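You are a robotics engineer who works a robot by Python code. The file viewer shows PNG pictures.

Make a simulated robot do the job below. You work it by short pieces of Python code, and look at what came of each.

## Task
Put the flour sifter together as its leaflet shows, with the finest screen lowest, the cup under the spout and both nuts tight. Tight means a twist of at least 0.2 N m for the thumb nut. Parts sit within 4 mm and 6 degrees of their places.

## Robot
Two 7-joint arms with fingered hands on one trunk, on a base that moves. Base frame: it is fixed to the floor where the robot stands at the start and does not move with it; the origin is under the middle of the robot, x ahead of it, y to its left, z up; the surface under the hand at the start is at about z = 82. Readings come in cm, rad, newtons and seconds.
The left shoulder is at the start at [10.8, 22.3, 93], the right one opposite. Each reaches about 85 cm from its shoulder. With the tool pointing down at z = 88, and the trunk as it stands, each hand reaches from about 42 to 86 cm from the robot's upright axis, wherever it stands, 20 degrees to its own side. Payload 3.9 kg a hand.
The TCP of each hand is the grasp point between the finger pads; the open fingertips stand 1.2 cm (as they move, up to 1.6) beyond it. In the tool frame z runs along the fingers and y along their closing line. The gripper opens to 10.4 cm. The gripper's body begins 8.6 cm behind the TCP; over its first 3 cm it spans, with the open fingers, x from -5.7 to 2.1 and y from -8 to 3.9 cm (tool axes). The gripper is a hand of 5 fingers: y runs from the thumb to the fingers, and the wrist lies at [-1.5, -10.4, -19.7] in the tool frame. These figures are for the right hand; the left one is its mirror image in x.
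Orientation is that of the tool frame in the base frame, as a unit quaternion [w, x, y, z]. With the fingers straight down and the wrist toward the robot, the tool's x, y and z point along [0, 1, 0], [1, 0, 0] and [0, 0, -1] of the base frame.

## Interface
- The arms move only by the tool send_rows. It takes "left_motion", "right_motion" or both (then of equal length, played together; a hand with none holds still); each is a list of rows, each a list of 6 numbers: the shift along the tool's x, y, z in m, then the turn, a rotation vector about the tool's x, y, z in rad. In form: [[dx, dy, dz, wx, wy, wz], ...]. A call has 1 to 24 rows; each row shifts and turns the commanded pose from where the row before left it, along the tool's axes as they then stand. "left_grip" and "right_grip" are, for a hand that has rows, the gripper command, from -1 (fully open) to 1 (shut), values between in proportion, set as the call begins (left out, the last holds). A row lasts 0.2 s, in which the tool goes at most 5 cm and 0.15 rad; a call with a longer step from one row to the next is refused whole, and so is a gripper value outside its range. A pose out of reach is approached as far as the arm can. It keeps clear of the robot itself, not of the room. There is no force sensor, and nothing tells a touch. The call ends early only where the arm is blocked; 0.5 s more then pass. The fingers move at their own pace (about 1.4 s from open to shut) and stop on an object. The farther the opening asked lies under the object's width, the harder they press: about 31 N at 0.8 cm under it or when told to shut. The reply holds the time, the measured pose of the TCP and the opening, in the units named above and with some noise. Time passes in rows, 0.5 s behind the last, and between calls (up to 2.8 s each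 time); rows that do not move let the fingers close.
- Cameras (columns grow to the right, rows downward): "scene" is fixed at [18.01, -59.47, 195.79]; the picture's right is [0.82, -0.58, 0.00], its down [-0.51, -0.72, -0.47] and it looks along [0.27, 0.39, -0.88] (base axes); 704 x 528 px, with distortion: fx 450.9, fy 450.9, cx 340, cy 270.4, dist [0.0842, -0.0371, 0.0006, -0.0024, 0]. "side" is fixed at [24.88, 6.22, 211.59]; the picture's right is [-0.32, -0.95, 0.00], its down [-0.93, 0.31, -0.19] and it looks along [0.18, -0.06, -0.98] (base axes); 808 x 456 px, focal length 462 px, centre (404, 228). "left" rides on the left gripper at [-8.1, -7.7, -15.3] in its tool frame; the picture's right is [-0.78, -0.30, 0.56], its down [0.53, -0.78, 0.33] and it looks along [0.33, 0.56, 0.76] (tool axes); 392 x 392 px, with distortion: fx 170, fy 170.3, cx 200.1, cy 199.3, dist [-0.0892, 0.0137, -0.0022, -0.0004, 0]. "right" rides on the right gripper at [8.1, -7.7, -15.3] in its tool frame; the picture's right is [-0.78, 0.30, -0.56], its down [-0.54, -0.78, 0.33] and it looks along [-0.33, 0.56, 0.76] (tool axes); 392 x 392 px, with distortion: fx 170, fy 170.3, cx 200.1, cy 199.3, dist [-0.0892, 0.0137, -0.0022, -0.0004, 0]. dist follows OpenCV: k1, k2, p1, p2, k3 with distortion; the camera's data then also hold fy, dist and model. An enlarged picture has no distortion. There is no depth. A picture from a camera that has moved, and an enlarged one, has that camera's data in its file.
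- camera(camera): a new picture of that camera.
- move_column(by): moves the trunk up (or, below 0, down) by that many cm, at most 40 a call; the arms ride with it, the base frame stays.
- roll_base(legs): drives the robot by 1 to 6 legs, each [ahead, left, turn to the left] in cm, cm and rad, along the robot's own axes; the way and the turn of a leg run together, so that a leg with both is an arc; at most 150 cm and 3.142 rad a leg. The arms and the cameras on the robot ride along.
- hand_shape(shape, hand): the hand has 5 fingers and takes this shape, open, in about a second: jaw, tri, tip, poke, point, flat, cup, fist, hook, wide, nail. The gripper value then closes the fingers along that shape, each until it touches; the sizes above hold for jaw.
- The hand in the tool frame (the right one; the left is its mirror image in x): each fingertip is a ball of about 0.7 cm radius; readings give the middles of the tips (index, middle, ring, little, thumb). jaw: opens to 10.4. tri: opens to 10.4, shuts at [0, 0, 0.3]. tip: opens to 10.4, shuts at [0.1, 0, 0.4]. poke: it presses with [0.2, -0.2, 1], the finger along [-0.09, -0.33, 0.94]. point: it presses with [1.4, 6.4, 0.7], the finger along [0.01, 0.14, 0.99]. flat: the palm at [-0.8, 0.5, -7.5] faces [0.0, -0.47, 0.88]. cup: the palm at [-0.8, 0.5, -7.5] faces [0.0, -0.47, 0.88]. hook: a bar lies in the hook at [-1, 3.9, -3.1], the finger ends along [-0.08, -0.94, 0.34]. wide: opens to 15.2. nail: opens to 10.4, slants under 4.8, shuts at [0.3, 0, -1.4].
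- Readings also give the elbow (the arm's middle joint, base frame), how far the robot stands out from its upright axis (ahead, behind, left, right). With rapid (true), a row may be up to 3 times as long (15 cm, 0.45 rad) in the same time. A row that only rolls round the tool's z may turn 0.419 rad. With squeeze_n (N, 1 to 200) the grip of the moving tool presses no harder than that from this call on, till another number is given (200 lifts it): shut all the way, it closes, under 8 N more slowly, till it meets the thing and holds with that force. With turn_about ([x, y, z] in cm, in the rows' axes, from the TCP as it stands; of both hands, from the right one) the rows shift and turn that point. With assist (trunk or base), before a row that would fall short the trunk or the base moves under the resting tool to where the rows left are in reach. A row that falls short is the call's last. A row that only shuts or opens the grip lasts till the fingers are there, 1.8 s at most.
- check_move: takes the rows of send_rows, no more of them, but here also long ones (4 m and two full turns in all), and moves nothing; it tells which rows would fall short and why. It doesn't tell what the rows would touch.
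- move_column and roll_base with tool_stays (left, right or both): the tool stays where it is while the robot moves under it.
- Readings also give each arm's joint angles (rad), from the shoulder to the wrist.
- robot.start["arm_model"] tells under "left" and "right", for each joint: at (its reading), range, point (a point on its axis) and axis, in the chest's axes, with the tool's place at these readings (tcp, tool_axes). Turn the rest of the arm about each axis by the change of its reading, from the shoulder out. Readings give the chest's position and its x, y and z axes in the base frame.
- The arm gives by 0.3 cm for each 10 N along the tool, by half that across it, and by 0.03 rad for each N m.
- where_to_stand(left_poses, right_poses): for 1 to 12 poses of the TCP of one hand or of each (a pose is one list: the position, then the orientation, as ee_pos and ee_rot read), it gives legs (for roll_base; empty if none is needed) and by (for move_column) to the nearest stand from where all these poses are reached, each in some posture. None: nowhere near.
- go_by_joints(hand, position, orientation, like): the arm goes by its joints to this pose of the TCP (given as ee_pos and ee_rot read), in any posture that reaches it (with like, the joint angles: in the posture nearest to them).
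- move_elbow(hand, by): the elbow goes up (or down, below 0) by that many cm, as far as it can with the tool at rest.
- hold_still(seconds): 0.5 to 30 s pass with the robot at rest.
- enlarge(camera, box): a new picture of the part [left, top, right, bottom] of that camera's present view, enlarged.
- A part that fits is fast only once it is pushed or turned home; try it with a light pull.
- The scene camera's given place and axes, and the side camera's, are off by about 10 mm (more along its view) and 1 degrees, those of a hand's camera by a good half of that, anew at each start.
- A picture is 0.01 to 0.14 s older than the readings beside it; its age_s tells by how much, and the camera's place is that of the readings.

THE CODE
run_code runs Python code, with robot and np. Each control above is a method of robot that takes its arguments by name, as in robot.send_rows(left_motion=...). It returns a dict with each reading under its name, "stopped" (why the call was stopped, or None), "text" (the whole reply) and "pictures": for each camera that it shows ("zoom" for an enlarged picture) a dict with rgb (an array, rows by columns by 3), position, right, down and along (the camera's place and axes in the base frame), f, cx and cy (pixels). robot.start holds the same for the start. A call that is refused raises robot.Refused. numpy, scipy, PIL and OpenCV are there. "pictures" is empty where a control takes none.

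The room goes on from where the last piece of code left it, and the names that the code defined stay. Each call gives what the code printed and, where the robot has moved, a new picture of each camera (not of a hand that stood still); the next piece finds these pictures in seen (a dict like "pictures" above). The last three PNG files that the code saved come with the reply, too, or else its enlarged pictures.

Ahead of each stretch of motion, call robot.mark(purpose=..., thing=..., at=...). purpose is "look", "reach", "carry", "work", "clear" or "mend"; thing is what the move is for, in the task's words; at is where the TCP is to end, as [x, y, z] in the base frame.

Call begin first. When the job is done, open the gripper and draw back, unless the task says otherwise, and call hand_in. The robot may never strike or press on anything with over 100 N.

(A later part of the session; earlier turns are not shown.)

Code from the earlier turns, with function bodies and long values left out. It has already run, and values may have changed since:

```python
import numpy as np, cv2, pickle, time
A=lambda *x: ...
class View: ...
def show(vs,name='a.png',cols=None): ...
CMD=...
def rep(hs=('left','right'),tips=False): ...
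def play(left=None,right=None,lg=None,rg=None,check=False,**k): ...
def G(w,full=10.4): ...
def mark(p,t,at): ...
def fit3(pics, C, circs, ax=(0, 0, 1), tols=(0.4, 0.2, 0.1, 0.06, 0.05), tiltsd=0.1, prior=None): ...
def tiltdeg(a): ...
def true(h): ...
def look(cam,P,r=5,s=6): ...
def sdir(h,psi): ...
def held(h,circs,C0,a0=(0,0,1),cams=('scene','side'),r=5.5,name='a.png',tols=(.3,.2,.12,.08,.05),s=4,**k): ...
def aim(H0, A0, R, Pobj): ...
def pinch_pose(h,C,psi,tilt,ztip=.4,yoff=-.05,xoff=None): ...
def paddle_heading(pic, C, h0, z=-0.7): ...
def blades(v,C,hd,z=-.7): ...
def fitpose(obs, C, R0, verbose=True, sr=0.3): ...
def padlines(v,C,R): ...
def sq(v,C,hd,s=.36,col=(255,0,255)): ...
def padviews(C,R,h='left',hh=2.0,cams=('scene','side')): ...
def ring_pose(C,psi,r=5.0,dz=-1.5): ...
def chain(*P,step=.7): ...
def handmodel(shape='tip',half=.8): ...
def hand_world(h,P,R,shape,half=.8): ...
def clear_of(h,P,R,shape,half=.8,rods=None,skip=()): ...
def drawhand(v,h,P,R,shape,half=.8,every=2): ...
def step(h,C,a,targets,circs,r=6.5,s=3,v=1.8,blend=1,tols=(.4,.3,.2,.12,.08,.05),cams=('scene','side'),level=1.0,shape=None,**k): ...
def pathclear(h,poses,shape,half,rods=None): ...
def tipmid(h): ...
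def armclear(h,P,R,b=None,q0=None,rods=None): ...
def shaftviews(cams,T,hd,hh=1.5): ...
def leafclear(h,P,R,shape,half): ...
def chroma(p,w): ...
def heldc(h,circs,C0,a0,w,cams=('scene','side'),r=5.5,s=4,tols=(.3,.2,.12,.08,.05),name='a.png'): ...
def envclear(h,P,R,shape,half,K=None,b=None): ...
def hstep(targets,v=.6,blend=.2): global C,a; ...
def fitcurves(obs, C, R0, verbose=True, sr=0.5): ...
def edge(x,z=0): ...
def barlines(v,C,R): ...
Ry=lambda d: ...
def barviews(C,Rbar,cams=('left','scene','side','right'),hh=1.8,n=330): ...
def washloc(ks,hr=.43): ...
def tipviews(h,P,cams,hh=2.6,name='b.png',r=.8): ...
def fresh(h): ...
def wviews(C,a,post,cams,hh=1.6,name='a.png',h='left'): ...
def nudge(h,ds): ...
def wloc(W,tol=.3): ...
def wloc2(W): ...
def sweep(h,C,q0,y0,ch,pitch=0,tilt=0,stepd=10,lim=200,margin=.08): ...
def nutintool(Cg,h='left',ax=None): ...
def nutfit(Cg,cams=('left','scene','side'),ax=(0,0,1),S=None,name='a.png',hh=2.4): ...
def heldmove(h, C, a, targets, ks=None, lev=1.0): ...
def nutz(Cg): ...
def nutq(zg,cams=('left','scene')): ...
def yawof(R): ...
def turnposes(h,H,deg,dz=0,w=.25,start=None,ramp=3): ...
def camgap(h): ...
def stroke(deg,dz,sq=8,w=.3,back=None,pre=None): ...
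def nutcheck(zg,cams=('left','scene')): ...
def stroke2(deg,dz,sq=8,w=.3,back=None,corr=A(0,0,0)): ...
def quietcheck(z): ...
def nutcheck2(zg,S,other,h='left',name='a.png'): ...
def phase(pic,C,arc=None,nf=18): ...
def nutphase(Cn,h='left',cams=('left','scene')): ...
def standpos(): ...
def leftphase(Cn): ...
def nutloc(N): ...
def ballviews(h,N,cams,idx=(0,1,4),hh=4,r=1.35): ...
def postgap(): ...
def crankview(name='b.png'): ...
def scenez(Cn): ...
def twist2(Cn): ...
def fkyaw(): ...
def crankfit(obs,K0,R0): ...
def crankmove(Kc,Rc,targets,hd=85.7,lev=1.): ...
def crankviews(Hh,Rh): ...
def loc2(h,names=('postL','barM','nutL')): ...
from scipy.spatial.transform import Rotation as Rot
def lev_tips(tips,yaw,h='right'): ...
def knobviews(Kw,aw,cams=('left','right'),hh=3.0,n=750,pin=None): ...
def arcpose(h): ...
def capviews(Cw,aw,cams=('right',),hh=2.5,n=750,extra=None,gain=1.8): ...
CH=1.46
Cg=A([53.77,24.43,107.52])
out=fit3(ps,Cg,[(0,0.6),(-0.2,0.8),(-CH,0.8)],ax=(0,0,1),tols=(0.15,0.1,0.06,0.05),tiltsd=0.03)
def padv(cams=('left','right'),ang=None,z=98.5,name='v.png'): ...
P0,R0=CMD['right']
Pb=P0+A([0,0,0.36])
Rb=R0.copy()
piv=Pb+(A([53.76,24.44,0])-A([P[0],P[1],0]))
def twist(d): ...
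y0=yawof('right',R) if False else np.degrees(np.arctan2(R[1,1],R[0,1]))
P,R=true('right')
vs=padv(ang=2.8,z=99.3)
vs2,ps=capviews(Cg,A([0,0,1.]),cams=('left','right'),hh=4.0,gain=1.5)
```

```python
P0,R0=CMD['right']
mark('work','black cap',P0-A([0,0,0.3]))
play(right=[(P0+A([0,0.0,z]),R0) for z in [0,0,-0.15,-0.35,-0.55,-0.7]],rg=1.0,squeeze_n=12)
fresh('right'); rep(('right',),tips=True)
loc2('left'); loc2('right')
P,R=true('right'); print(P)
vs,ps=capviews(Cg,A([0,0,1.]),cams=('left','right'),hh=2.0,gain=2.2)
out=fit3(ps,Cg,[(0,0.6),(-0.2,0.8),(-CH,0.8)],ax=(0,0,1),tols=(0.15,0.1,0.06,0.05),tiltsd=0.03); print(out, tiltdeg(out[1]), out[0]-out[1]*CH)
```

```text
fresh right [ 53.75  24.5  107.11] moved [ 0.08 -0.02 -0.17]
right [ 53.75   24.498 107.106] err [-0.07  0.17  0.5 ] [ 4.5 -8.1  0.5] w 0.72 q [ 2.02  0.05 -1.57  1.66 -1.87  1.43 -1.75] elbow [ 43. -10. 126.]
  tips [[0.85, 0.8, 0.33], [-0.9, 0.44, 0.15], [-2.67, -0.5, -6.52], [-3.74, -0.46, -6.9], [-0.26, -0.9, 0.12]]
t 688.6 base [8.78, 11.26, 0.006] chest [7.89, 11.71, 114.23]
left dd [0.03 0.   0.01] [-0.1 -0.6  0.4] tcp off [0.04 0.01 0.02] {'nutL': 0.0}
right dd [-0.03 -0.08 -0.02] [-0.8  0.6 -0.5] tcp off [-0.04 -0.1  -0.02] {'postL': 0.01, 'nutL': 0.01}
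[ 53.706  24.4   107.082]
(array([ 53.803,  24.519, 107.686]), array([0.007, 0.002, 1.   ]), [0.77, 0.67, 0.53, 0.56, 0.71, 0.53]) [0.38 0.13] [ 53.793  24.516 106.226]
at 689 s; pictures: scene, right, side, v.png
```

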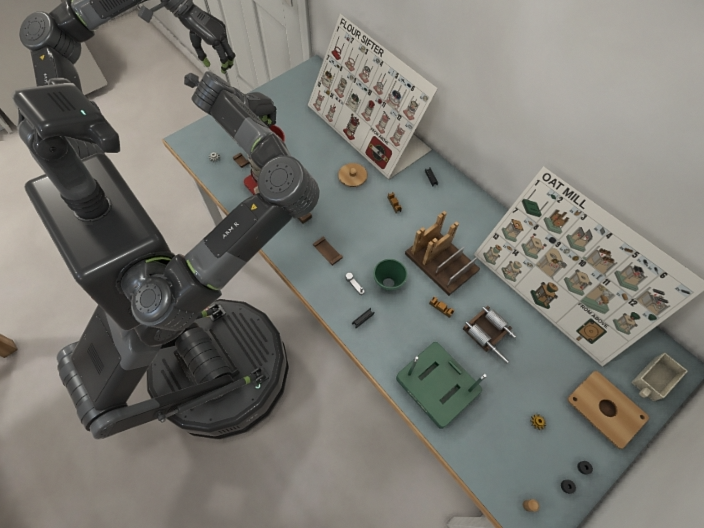

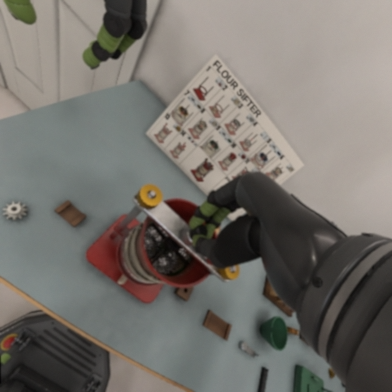

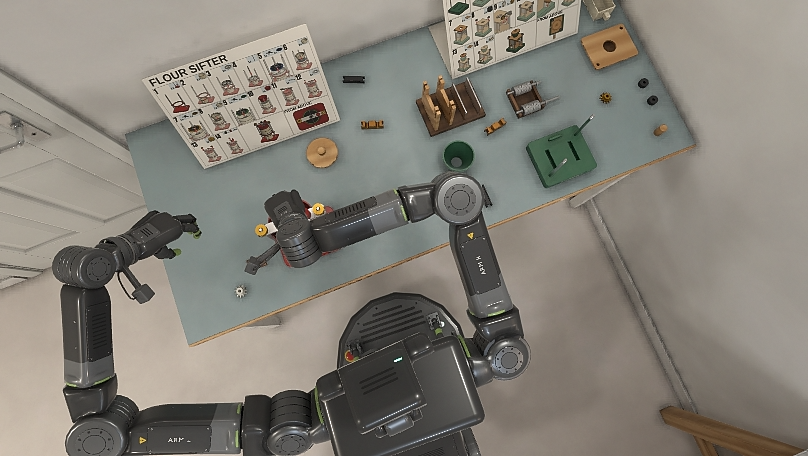

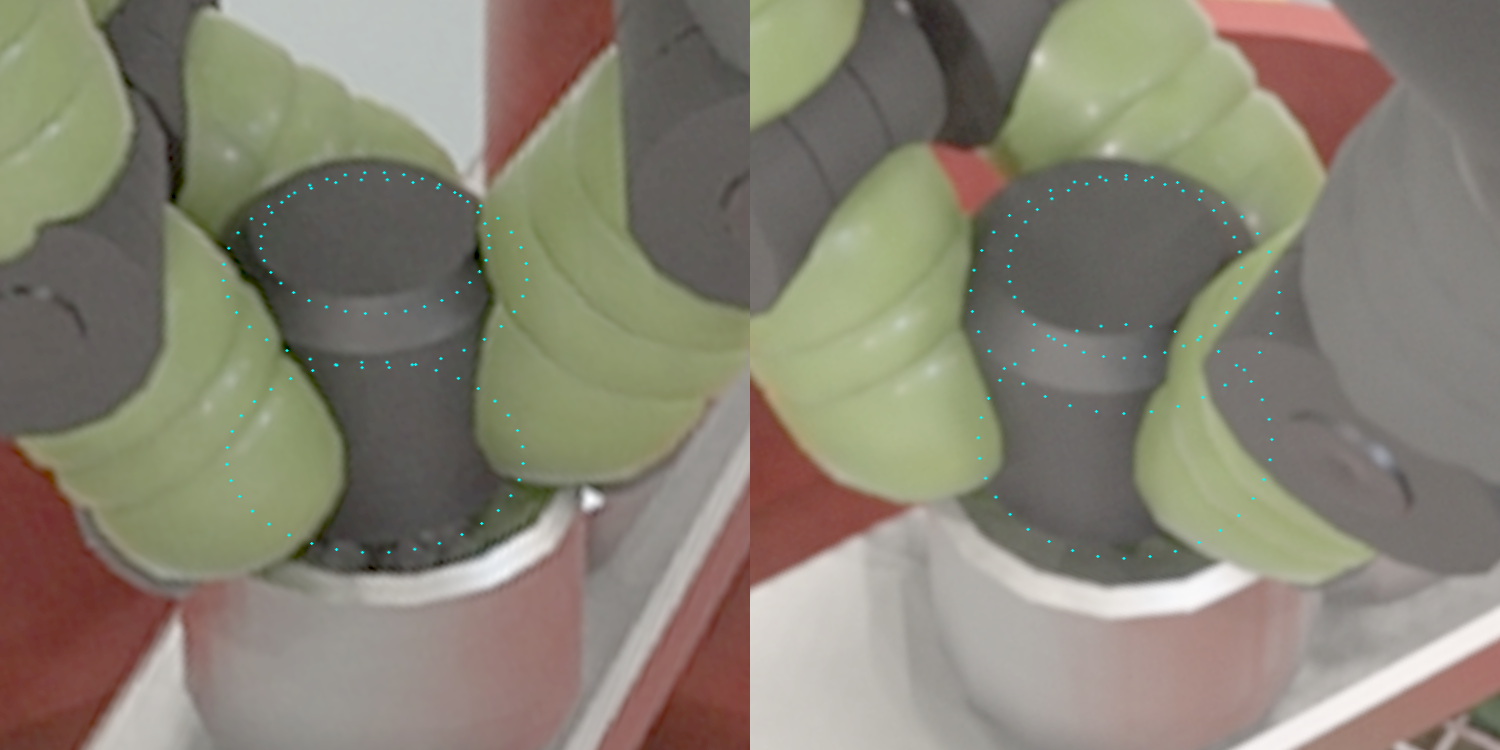

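```python
P0,R0=CMD['right']
mark('work','black cap',[53.76,24.42,108.5])
play(right=[(P0+A([0,0.0,z]),R0) for z in [0.35,0.6,0.7,1.2,2.1,2.75]],rg=G(2.6))
fresh('right'); rep(('right',),tips=True)
loc2('left'); loc2('right')
P,R=true('right'); print(P)
vs,ps=capviews(Cg,A([0,0,1.]),cams=('left','right'),hh=2.0,gain=2.2)
out=fit3(ps,Cg,[(0,0.6),(-0.2,0.8),(-CH,0.8)],ax=(0,0,1),tols=(0.15,0.1,0.06,0.05),tiltsd=0.03); print(out, tiltdeg(out[1]), out[0]-out[1]*CH)
```

```text
fresh right [ 53.73  24.34 109.49] moved [ 0.06 -0.13 -0.03]
right [ 53.732  24.338 109.49 ] err [-0.09  0.01  0.14] [ 0.5 -2.2 -1.3] w 2.55 q [ 2.05  0.04 -1.54  1.62 -1.83  1.45 -1.79] elbow [ 42. -10. 127.]
  tips [[0.88, 1.97, 0.38], [-0.91, 2.0, 0.43], [-2.49, -0.71, -5.54], [-3.63, -0.92, -6.23], [0.0, -2.09, 0.35]]
t 690.4 base [8.78, 11.26, 0.006] chest [8.05, 11.78, 114.12]
left dd [-0.01 -0.06  0.04] [-1.4 -0.1 -0.6] tcp off [-0.01 -0.09  0.04] {'postL': 0.0, 'nutL': 0.0}
right dd [-0.09  0.02 -0.04] [0.4 1.5 0.2] tcp off [-0.11  0.03 -0.06] {'postL': 0.01, 'nutL': 0.01}
[ 53.62   24.366 109.427]
(array([ 53.785,  24.434, 107.645]), array([0.007, 0.013, 1.   ]), [0.4, 0.78, 0.4, 0.73, 0.82, 0.41]) [0.4  0.77] [ 53.774  24.414 106.185]
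at 690 s; pictures: scene, right, side, v.png
```

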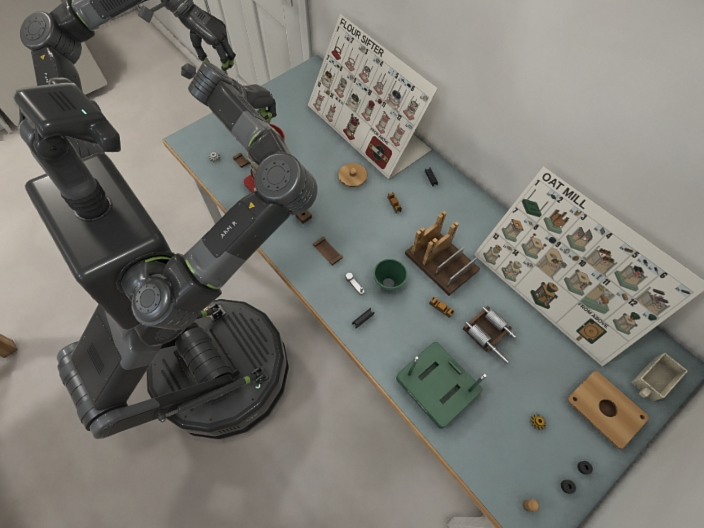

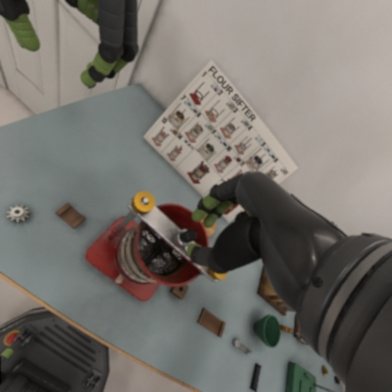

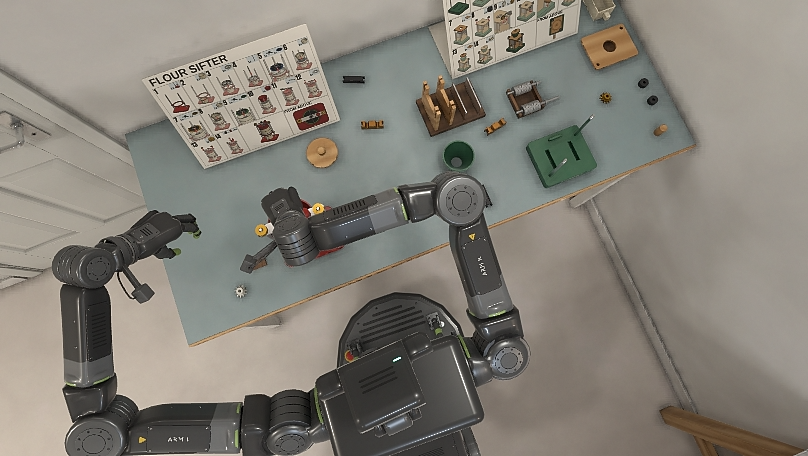

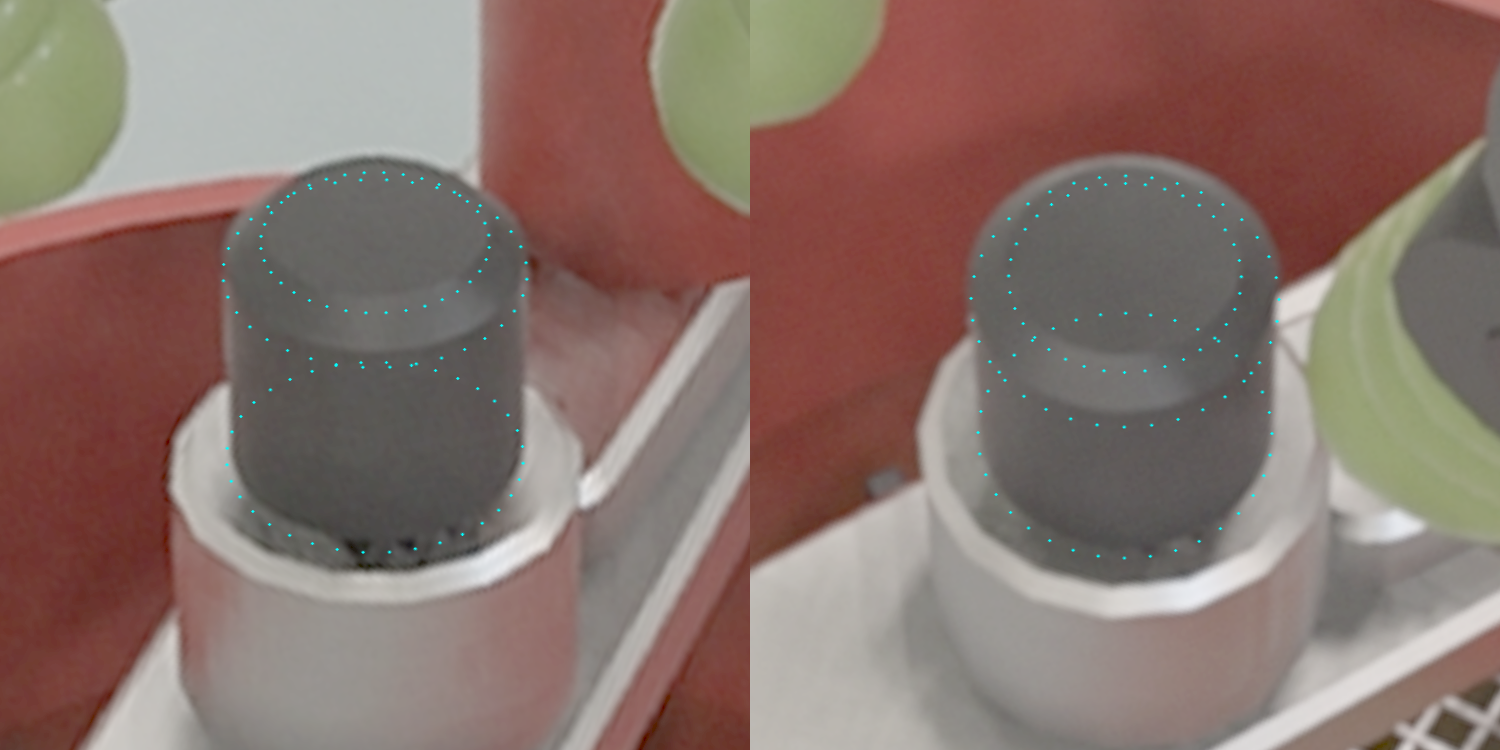

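```python
P0,R0=CMD['right']
play(right=[(P0+A([0.1,0.03,z]),R0) for z in [0,0,0,-0.2,-0.4,-0.5]],rg=1.0,squeeze_n=15)
fresh('right'); r_=rep(('right',),tips=True)
loc2('left'); loc2('right')
P,R=true('right'); print(P)
vs,ps=capviews(A([53.78,24.43,107.645]),A([0,0,1.]),cams=('left','right'),hh=3.0,gain=1.6)
```

```text
fresh right [ 53.81  24.4  108.79] moved [ 0.12  0.08 -0.18]
right [ 53.809  24.397 108.79 ] err [-0.11  0.04 -0.06] [ 1.5 -1.8 -1. ] w 0.0 q [ 2.04  0.05 -1.55  1.63 -1.84  1.44 -1.78] elbow [ 42. -10. 127.]
  tips [[0.75, 0.4, 0.32], [-0.9, 0.23, 0.29], [-2.51, -0.74, -5.82], [-3.56, -0.76, -6.43], [0.02, -0.21, 0.13]]
t 692.0 base [8.78, 11.26, 0.006] chest [8.0, 11.76, 114.12]
left dd [-0.01 -0.05  0.04] [-1.2 -0.1 -0.4] tcp off [-0.01 -0.08  0.04] {'postL': 0.01, 'nutL': 0.0}
right dd [ 0.01 -0.03  0.01] [-0.3 -0.2 -0.2] tcp off [ 0.01 -0.04  0.01] {'postL': 0.0, 'nutL': 0.0}
[ 53.82   24.361 108.799]
at 692 s; pictures: scene, right, side, v.png
```

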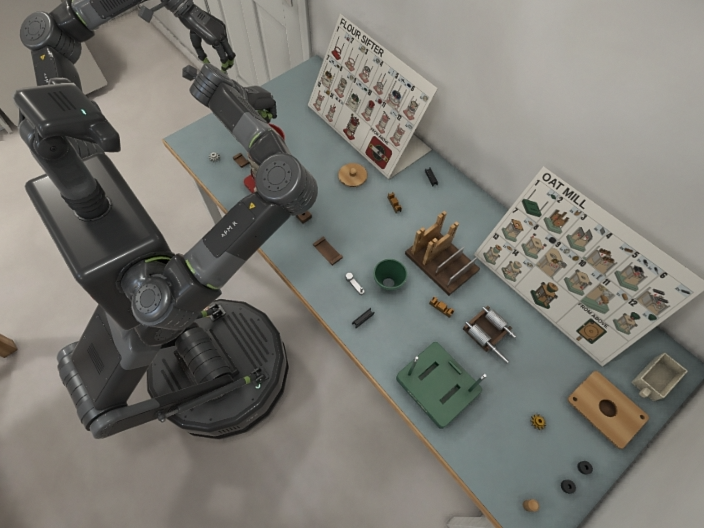

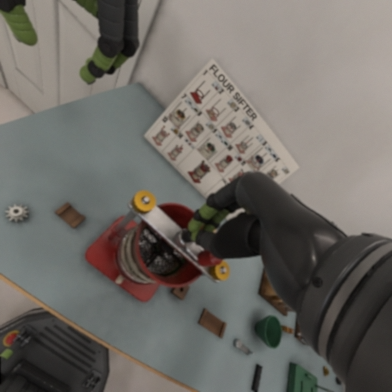

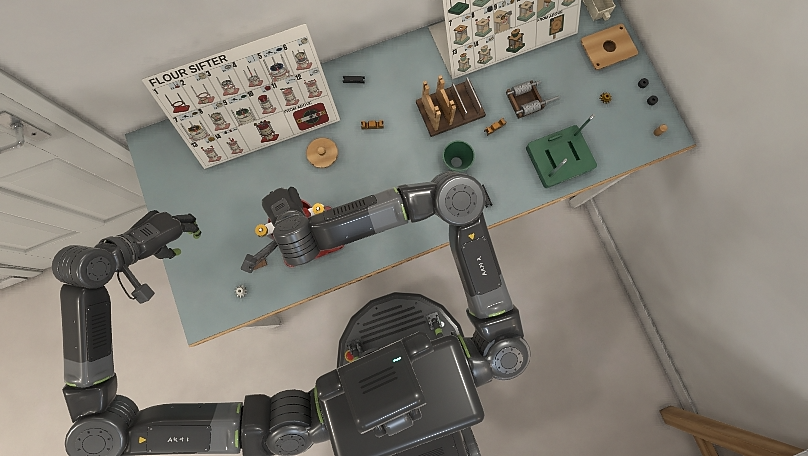

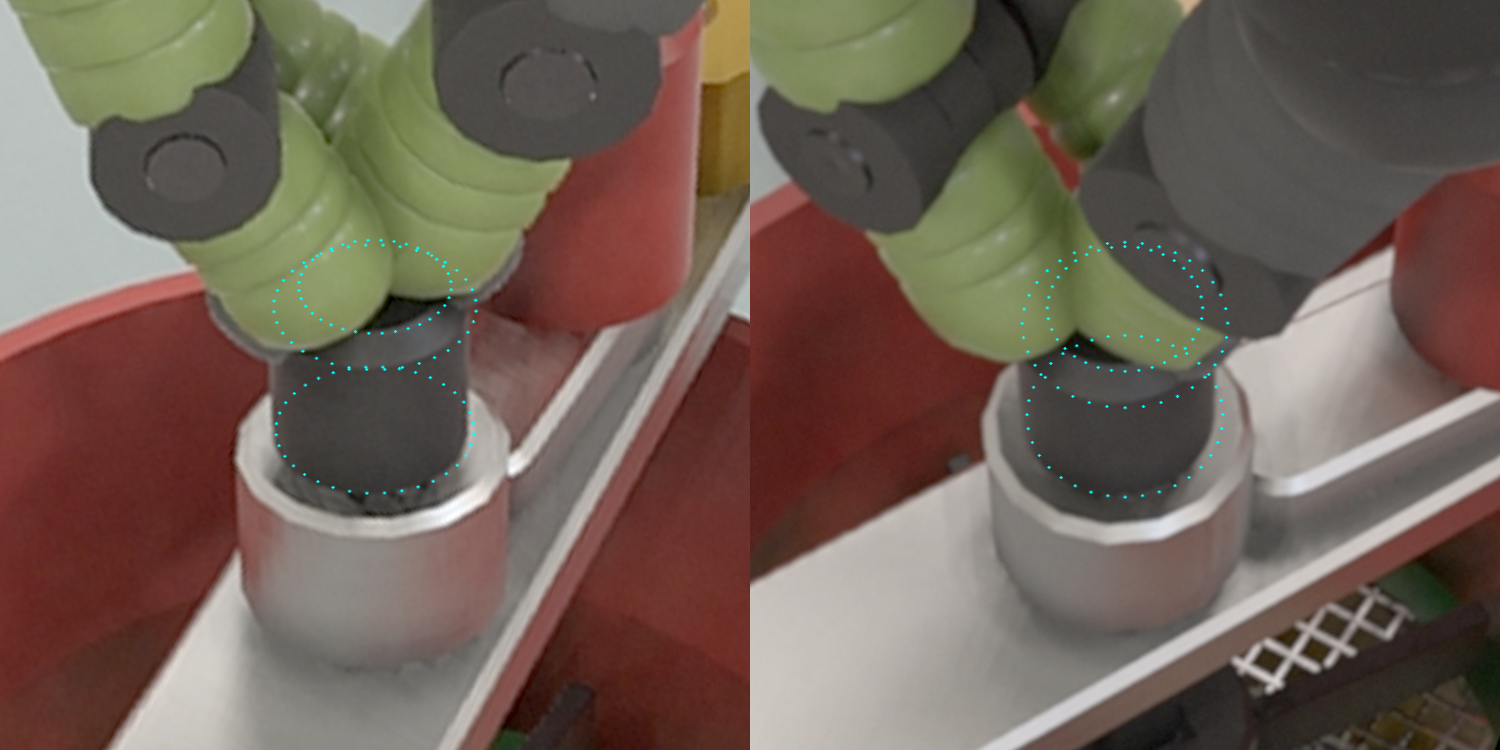

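```python
P0,R0=CMD['right']; Pp=P0.copy()
play(right=[(P0+A([-0.08,0.05,z]),R0) for z in [-0.25,-0.5,-0.75,-0.95]])
fresh('right'); r_=rep(('right',),tips=True)
loc2('left'); loc2('right')
P,R=true('right'); print(P)
vs,ps=capviews(A([53.78,24.43,107.645]),A([0,0,1.]),cams=('left','right'),hh=2.0,gain=1.8)
```

```text
OFF PATH time: 693.2
left_ee_pos: [54.15, 46.28, 112.43]
left_ee_rot: [-0.002, 0.955, 0.297, 0.002]
left_width: 3.46
left_shape: tri
left_fingertips: [[-0.87, 2.55, 0.35], [0.92, 2.49, 0.36], [2.45, -0.67, -5.63], [3.61, -0.76, -6.26], [0.02, -2.61, 0.3]]
left_joint angles: [2.34, 1.206, -1.908, 1.581, 2.171, -1.351, -0.585]
left_elbow: [22.08, 63.94, 122.01]
right_ee_pos: [53.83, 24.43, 108.96]
right_ee_rot: [0.023, 0.605, 0.795, 0.014]
right_width: 0.0
right_shape: tri
right_fingertips: [[0.79, 0.5, 0.34], [-0.94, 0.34, 0.32], [-2.55, -0.64, -5.98], [-3.79, -0.68, -6.64], [-0.03, -0.3, 0.31]]
right_joint angles: [2.042, 0.045, -1.55, 1.632, -1.848, 1.442, -1.777]
right_elbow: [42.05, -10.0, 127.12]
right joints allow a turn about the tool's z of: [1.222, -0.873]
trunk travel left (down, up): [-25.7, 13.5]
robot x, y, heading: [8.78, 11.26, 0.006]
stands out: [51.9, 39.1, 59.0, 28.2]
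chest position: [7.69, 11.65, 114.07]
chest axes: [[0.9978, 0.0063, -0.0654], [-0.0064, 1.0, -0.0015], [0.0654, 0.0019, 0.9979]]
Traceback (most recent call last):
  File "code332", line 2, in <module>
    play(right=[(P0+A([-0.08,0.05,z]),R0) for z in [-0.25,-0.5,-0.75,-0.95]])
    ~~~~^^^^^^^^^^^^^^^^^^^^^^^^^^^^^^^^^^^^^^^^^^^^^^^^^^^^^^^^^^^^^^^^^^^^^
RuntimeError: stopped
at 693 s; pictures: scene, side
```

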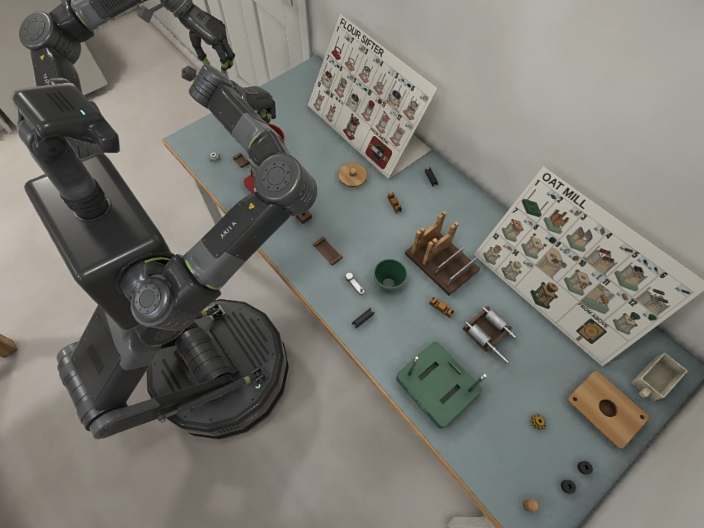

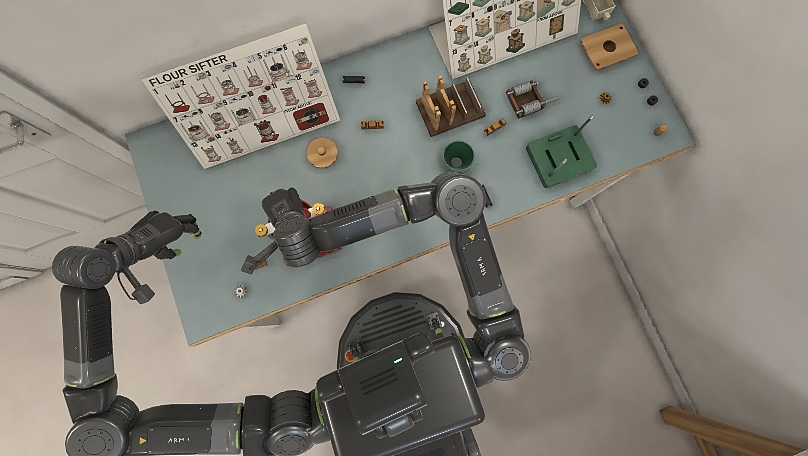

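```python
print(CMD['right'][0], Pp)
fresh('right'); r_=rep(('right',),tips=True)
loc2('left'); loc2('right')
P,R=true('right'); print(P)
vs,ps=capviews(A([53.78,24.43,107.645]),A([0,0,1.]),cams=('left','right'),hh=2.0,gain=1.8)
```

```text
[ 53.83  24.43 108.96] [ 53.92   24.355 108.853]
fresh right [ 53.79  24.42 108.87] moved [-0.04 -0.01 -0.09]
right [ 53.789  24.421 108.873] err [-0.04 -0.01 -0.09] [-1.4  0.6 -0.2] w 0.0 q [ 2.04  0.04 -1.55  1.63 -1.85  1.44 -1.78] elbow [ 42. -10. 127.]
  tips [[0.79, 0.5, 0.34], [-0.94, 0.34, 0.32], [-2.55, -0.64, -5.98], [-3.79, -0.68, -6.64], [-0.03, -0.3, 0.31]]
t 693.2 base [8.78, 11.26, 0.006] chest [7.69, 11.65, 114.07]
left dd [-0.02 -0.02  0.01] [-0.4  0.2 -0.4] tcp off [-0.02 -0.03  0.01] {'postL': 0.0, 'nutL': 0.0}
right dd [-0.08  0.02 -0.04] [0.3 1.3 0.2] tcp off [-0.1   0.02 -0.06] {'postL': 0.0, 'nutL': 0.0}
[ 53.692  24.444 108.817]
at 693 s; pictures: v.png
```

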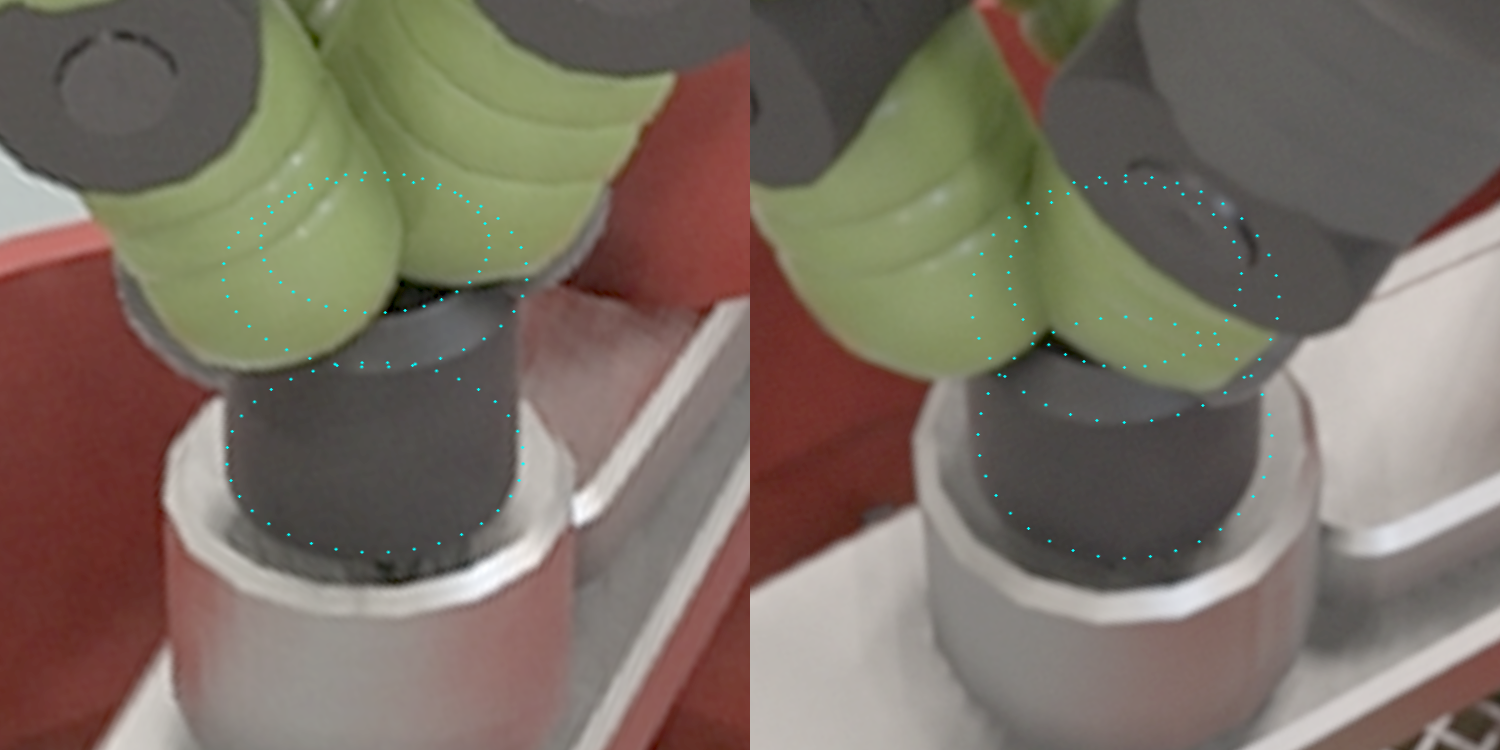

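```python
CMD['right']=(Pp+A([-0.08,0.05,-0.95]),R0)
Pb=Pp+A([-0.08,0.05,-0.38]); Rb=R0.copy(); piv=Pb+A([0.04,0.02,0])
mark('work','black cap',Pb)
play(right=[(Pb-A([0,0,0.25]),Rb)]+[twist(d) for d in [0,2,6,10,13.5,15.5]])
fresh('right'); rep(('right',),tips=True)
loc2('left'); loc2('right')
P,R=true('right'); print(P,np.degrees(np.arctan2(R[1,1],R[0,1])))
vs=padv(ang=2.8,z=99.3)
vs2,ps=capviews(A([53.78,24.43,107.645]),A([0,0,1.]),cams=('left','right'),hh=4.5,gain=1.5)
show(vs,'p.png',2)
```

```text
fresh right [ 53.82  24.5  108.85] moved [-0.03  0.09 -0.09]
right [ 53.816  24.499 108.846] err [-0.03  0.1   0.37] [ 3.3 -6.6 -2.5] w 0.0 q [ 2.    0.12 -1.51  1.66 -1.82  1.3  -2.05] elbow [ 43. -13. 126.]
  tips [[0.79, 0.5, 0.34], [-0.94, 0.35, 0.34], [-2.55, -0.64, -5.98], [-3.79, -0.68, -6.64], [-0.03, -0.3, 0.31]]
t 694.8 base [8.78, 11.26, 0.006] chest [7.85, 11.68, 114.21]
left dd [ 0.07 -0.02  0.05] [-0.8 -1.4  0.7] tcp off [ 0.09 -0.02  0.06] {'postL': 0.01, 'nutL': 0.0}
right dd [-0.07 -0.05 -0.06] [-0.6  1.3 -0.2] tcp off [-0.09 -0.06 -0.07] {'postL': 0.01, 'nutL': 0.0}
[ 53.725  24.442 108.777] 30.92057332404718
at 695 s; pictures: scene, right, side, v.png, p.png
```

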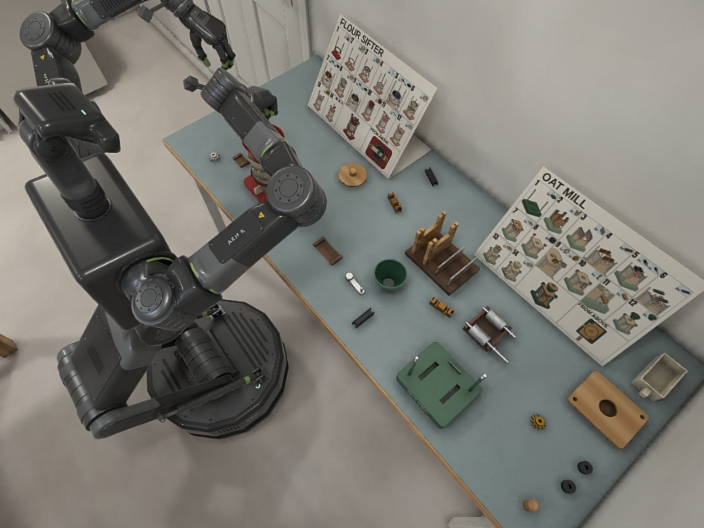

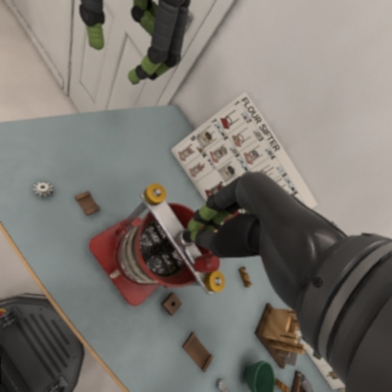

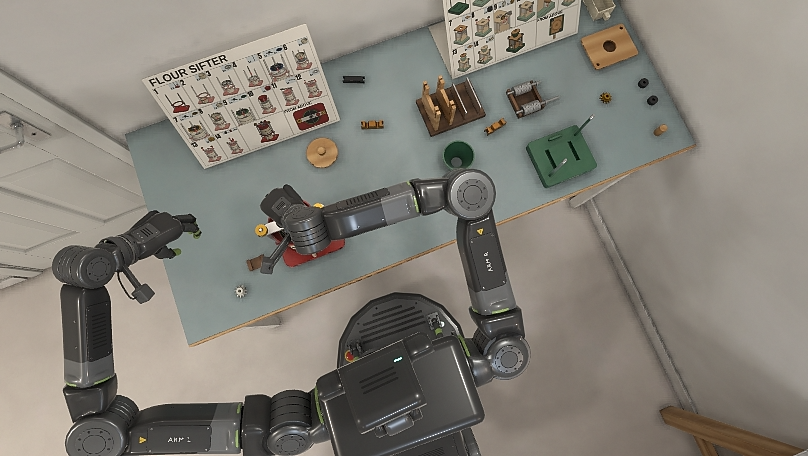

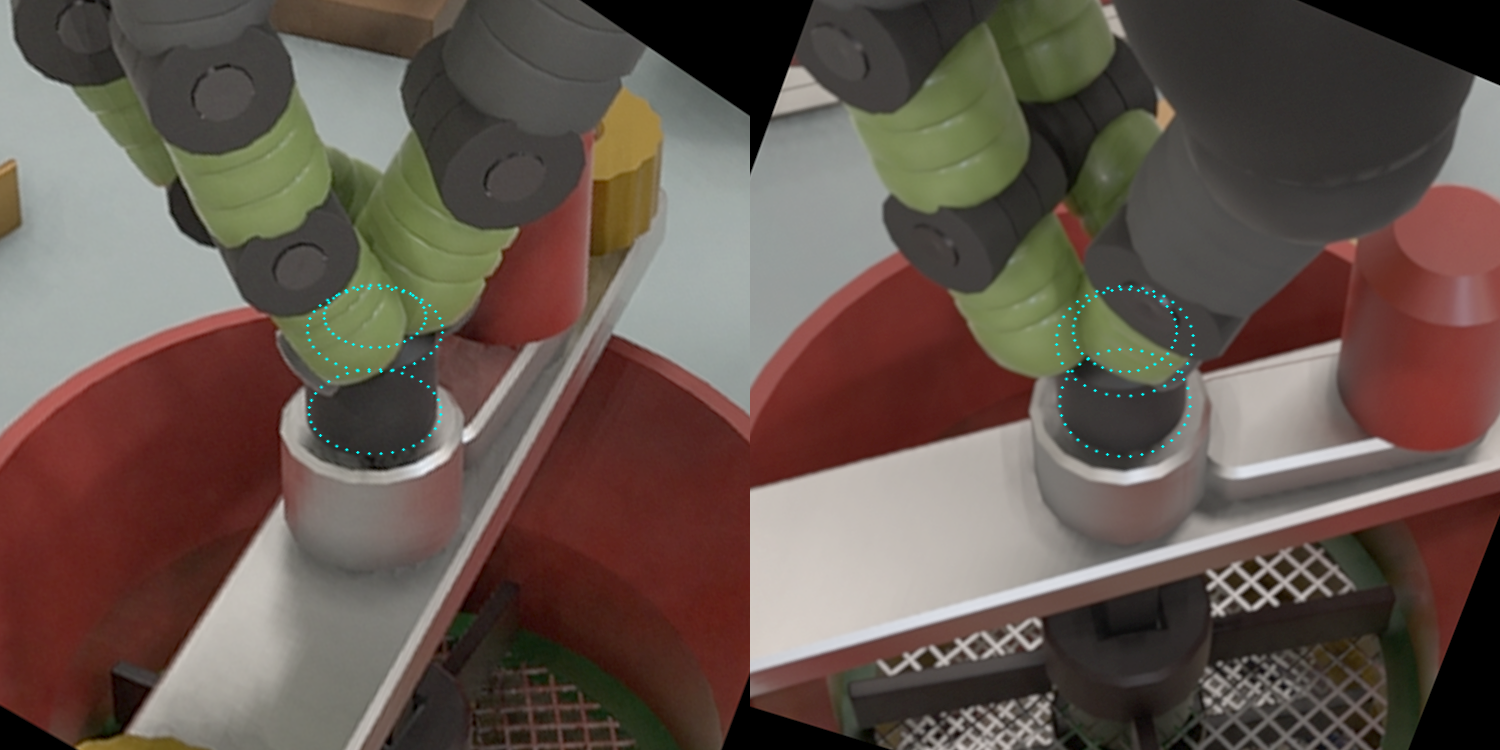

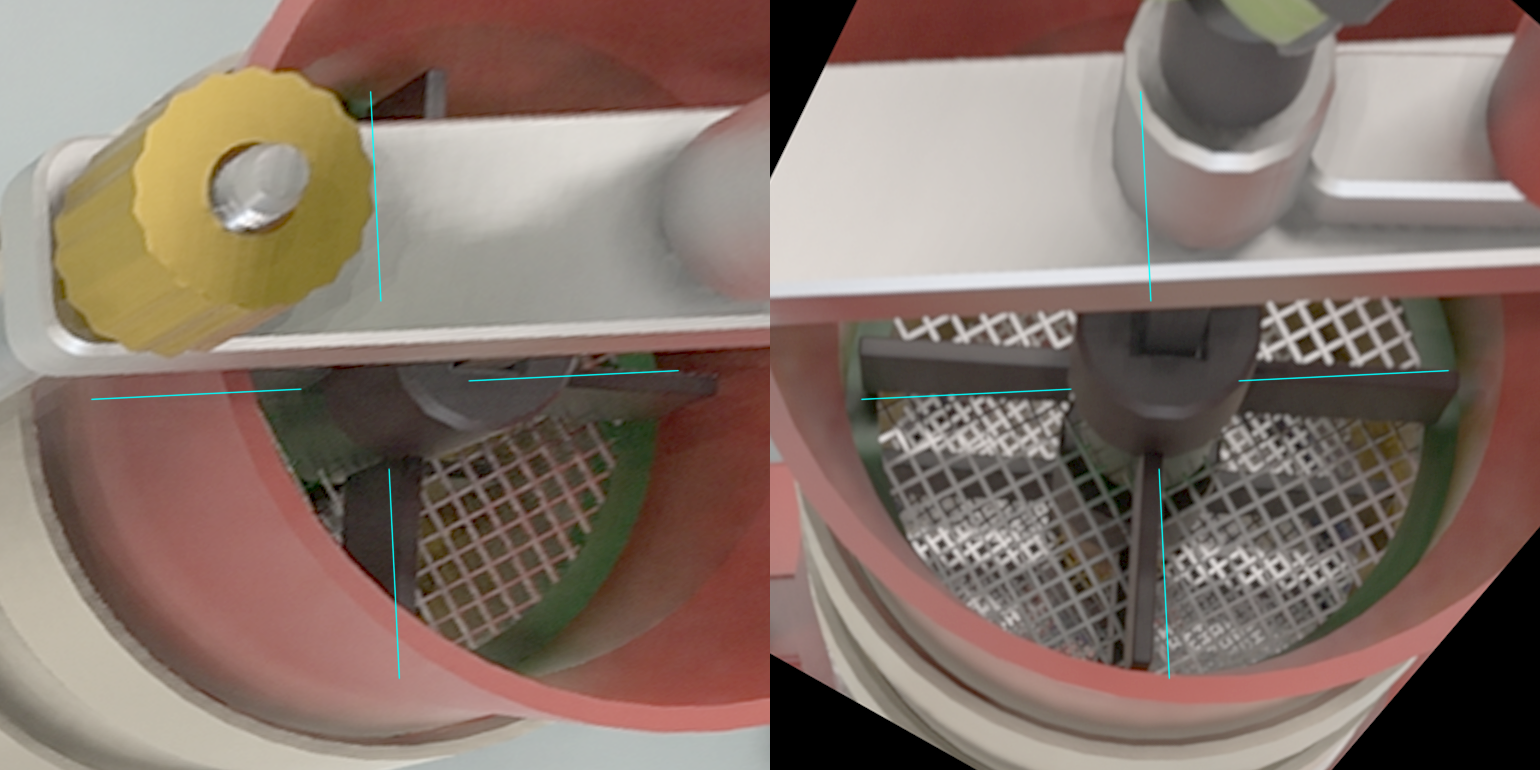

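```python
play(right=[twist(d) for d in [17.5,20.5,23]])
fresh('right'); rep(('right',),tips=True)
loc2('left'); loc2('right')
P,R=true('right'); print(P,np.degrees(np.arctan2(R[1,1],R[0,1])))
vs=padv(cams=('right',),ang=2.8,z=99.3)
C=A([53.75,24.4,100.4]); p=look('right',C,r=2); v2=View(p,C,1.6,770,'top',3.5)
show(vs+[v2],'v.png',2)
```

```text
fresh right [ 53.75  24.45 108.88] moved [-0.07  0.03 -0.06]
right [ 53.754  24.446 108.883] err [-0.1   0.05  0.41] [  1.5 -10.5  -4.9] w 0.0 q [ 1.97  0.15 -1.5   1.67 -1.8   1.24 -2.19] elbow [ 43. -13. 125.]
  tips [[0.79, 0.5, 0.34], [-0.94, 0.35, 0.34], [-2.55, -0.64, -5.98], [-3.79, -0.68, -6.64], [-0.03, -0.3, 0.31]]
t 695.7 base [8.78, 11.26, 0.006] chest [7.83, 11.68, 114.21]
left dd [ 0.07 -0.02  0.05] [-0.8 -1.5  0.7] tcp off [ 0.1  -0.02  0.07] {'postL': 0.01, 'nutL': 0.01}
right dd [-0.05 -0.01 -0.04] [-0.1  1.   0.1] tcp off [-0.07 -0.01 -0.05] {'postL': 0.01, 'nutL': 0.01}
[ 53.688  24.436 108.83 ] 38.31205091177128
at 696 s; pictures: scene, right, side, v.png
```

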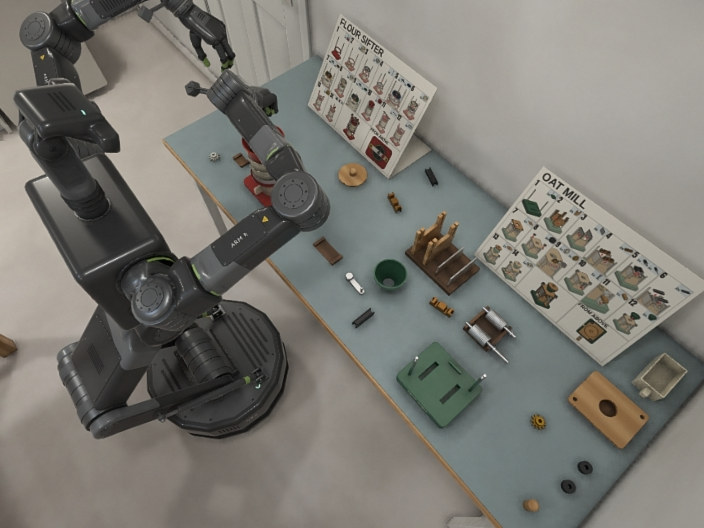

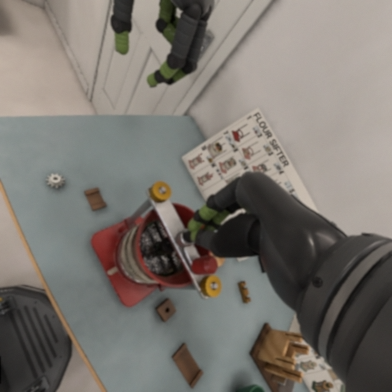

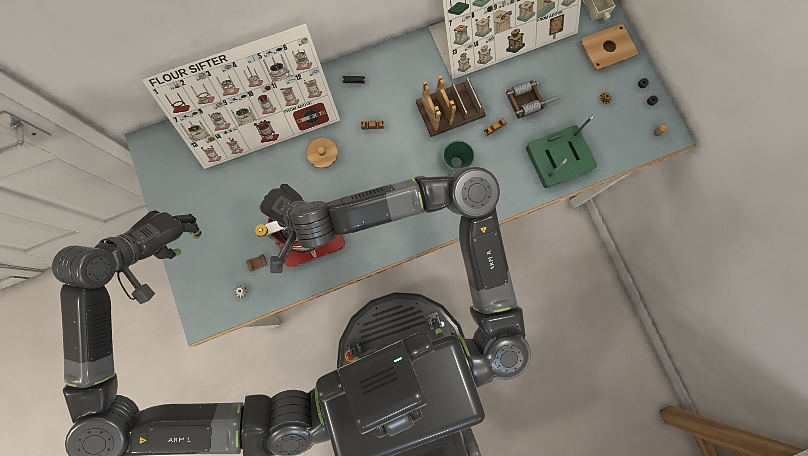

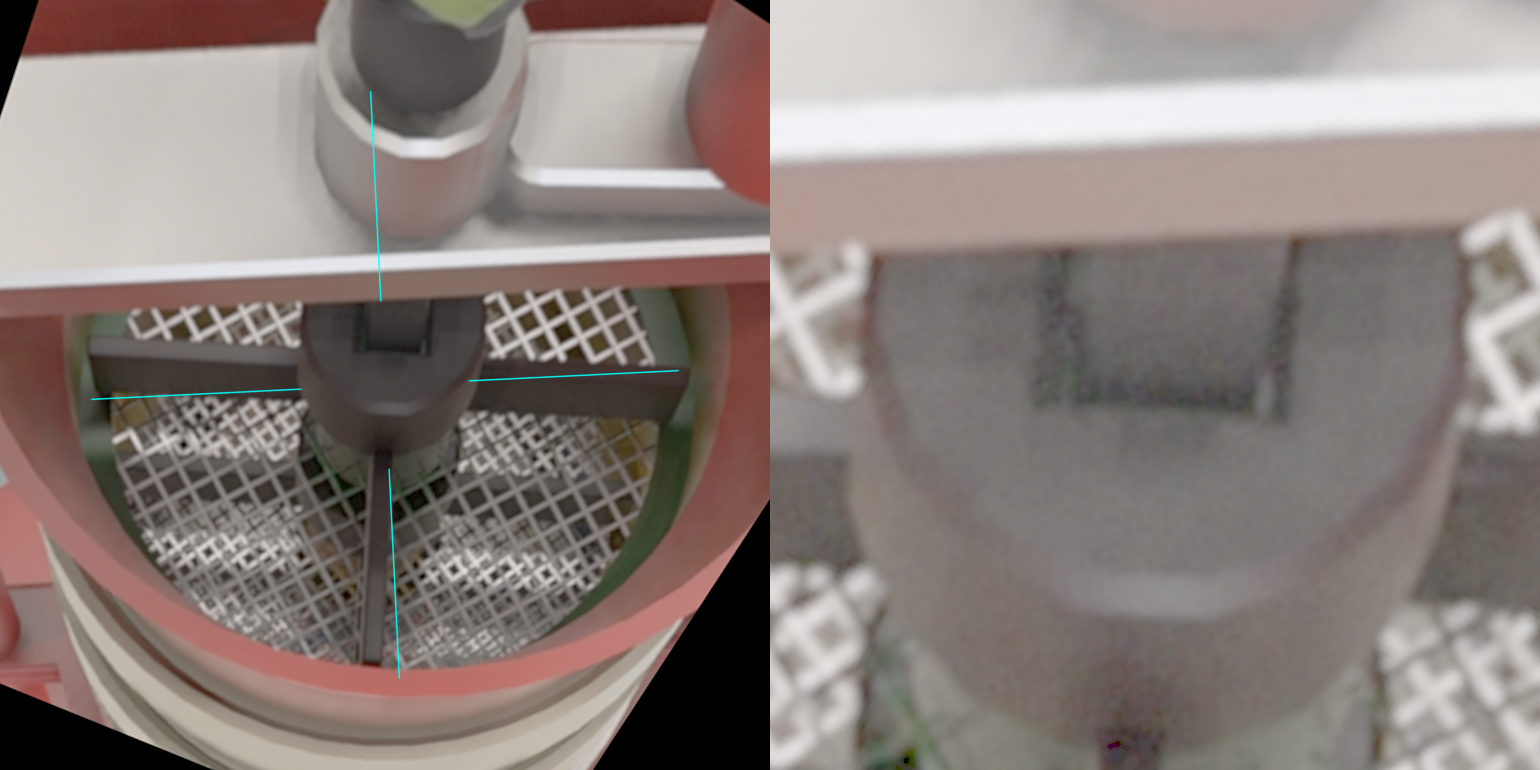

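```python
C=A([53.75,24.4,101.25])
def sqv():
    o=[]
    for cam in ['left','right']:
        p=look(cam,C,r=2); o.append(View(p,C,1.2,600,'top',4.0))
    return o
b=sqv()
play(right=[twist(d) for d in [21,18,15.5]])
fresh('right'); rep(('right',),tips=True)
loc2('left'); loc2('right')
P,R=true('right'); print(P,np.degrees(np.arctan2(R[1,1],R[0,1])))
a=sqv()
show(b+a,'s.png',2)
vs=padv(cams=('right',),ang=2.8,z=99.3)
```

```text
fresh right [ 53.79  24.57 108.83] moved [-0.09  0.16 -0.12]
right [ 53.786  24.567 108.834] err [-0.06  0.17  0.36] [  5.2 -10.3   2.6] w 0.0 q [ 1.99  0.13 -1.51  1.67 -1.83  1.3  -2.05] elbow [ 42. -13. 126.]
  tips [[0.79, 0.5, 0.34], [-0.94, 0.35, 0.34], [-2.55, -0.64, -5.98], [-3.79, -0.68, -6.64], [-0.03, -0.3, 0.31]]
t 696.6 base [8.79, 11.26, 0.006] chest [7.95, 11.67, 114.07]
left dd [ 0.02 -0.04  0.04] [-1.2 -0.6 -0.1] tcp off [ 0.03 -0.06  0.05] {'postL': 0.01, 'nutL': 0.0}
right dd [-0.04 -0.11 -0.05] [-1.3  0.9 -0.7] tcp off [-0.05 -0.14 -0.06] {'postL': 0.01, 'nutL': 0.0}
[ 53.731  24.428 108.778] 31.190276909121295
at 697 s; pictures: scene, right, side, s.png, v.png
```

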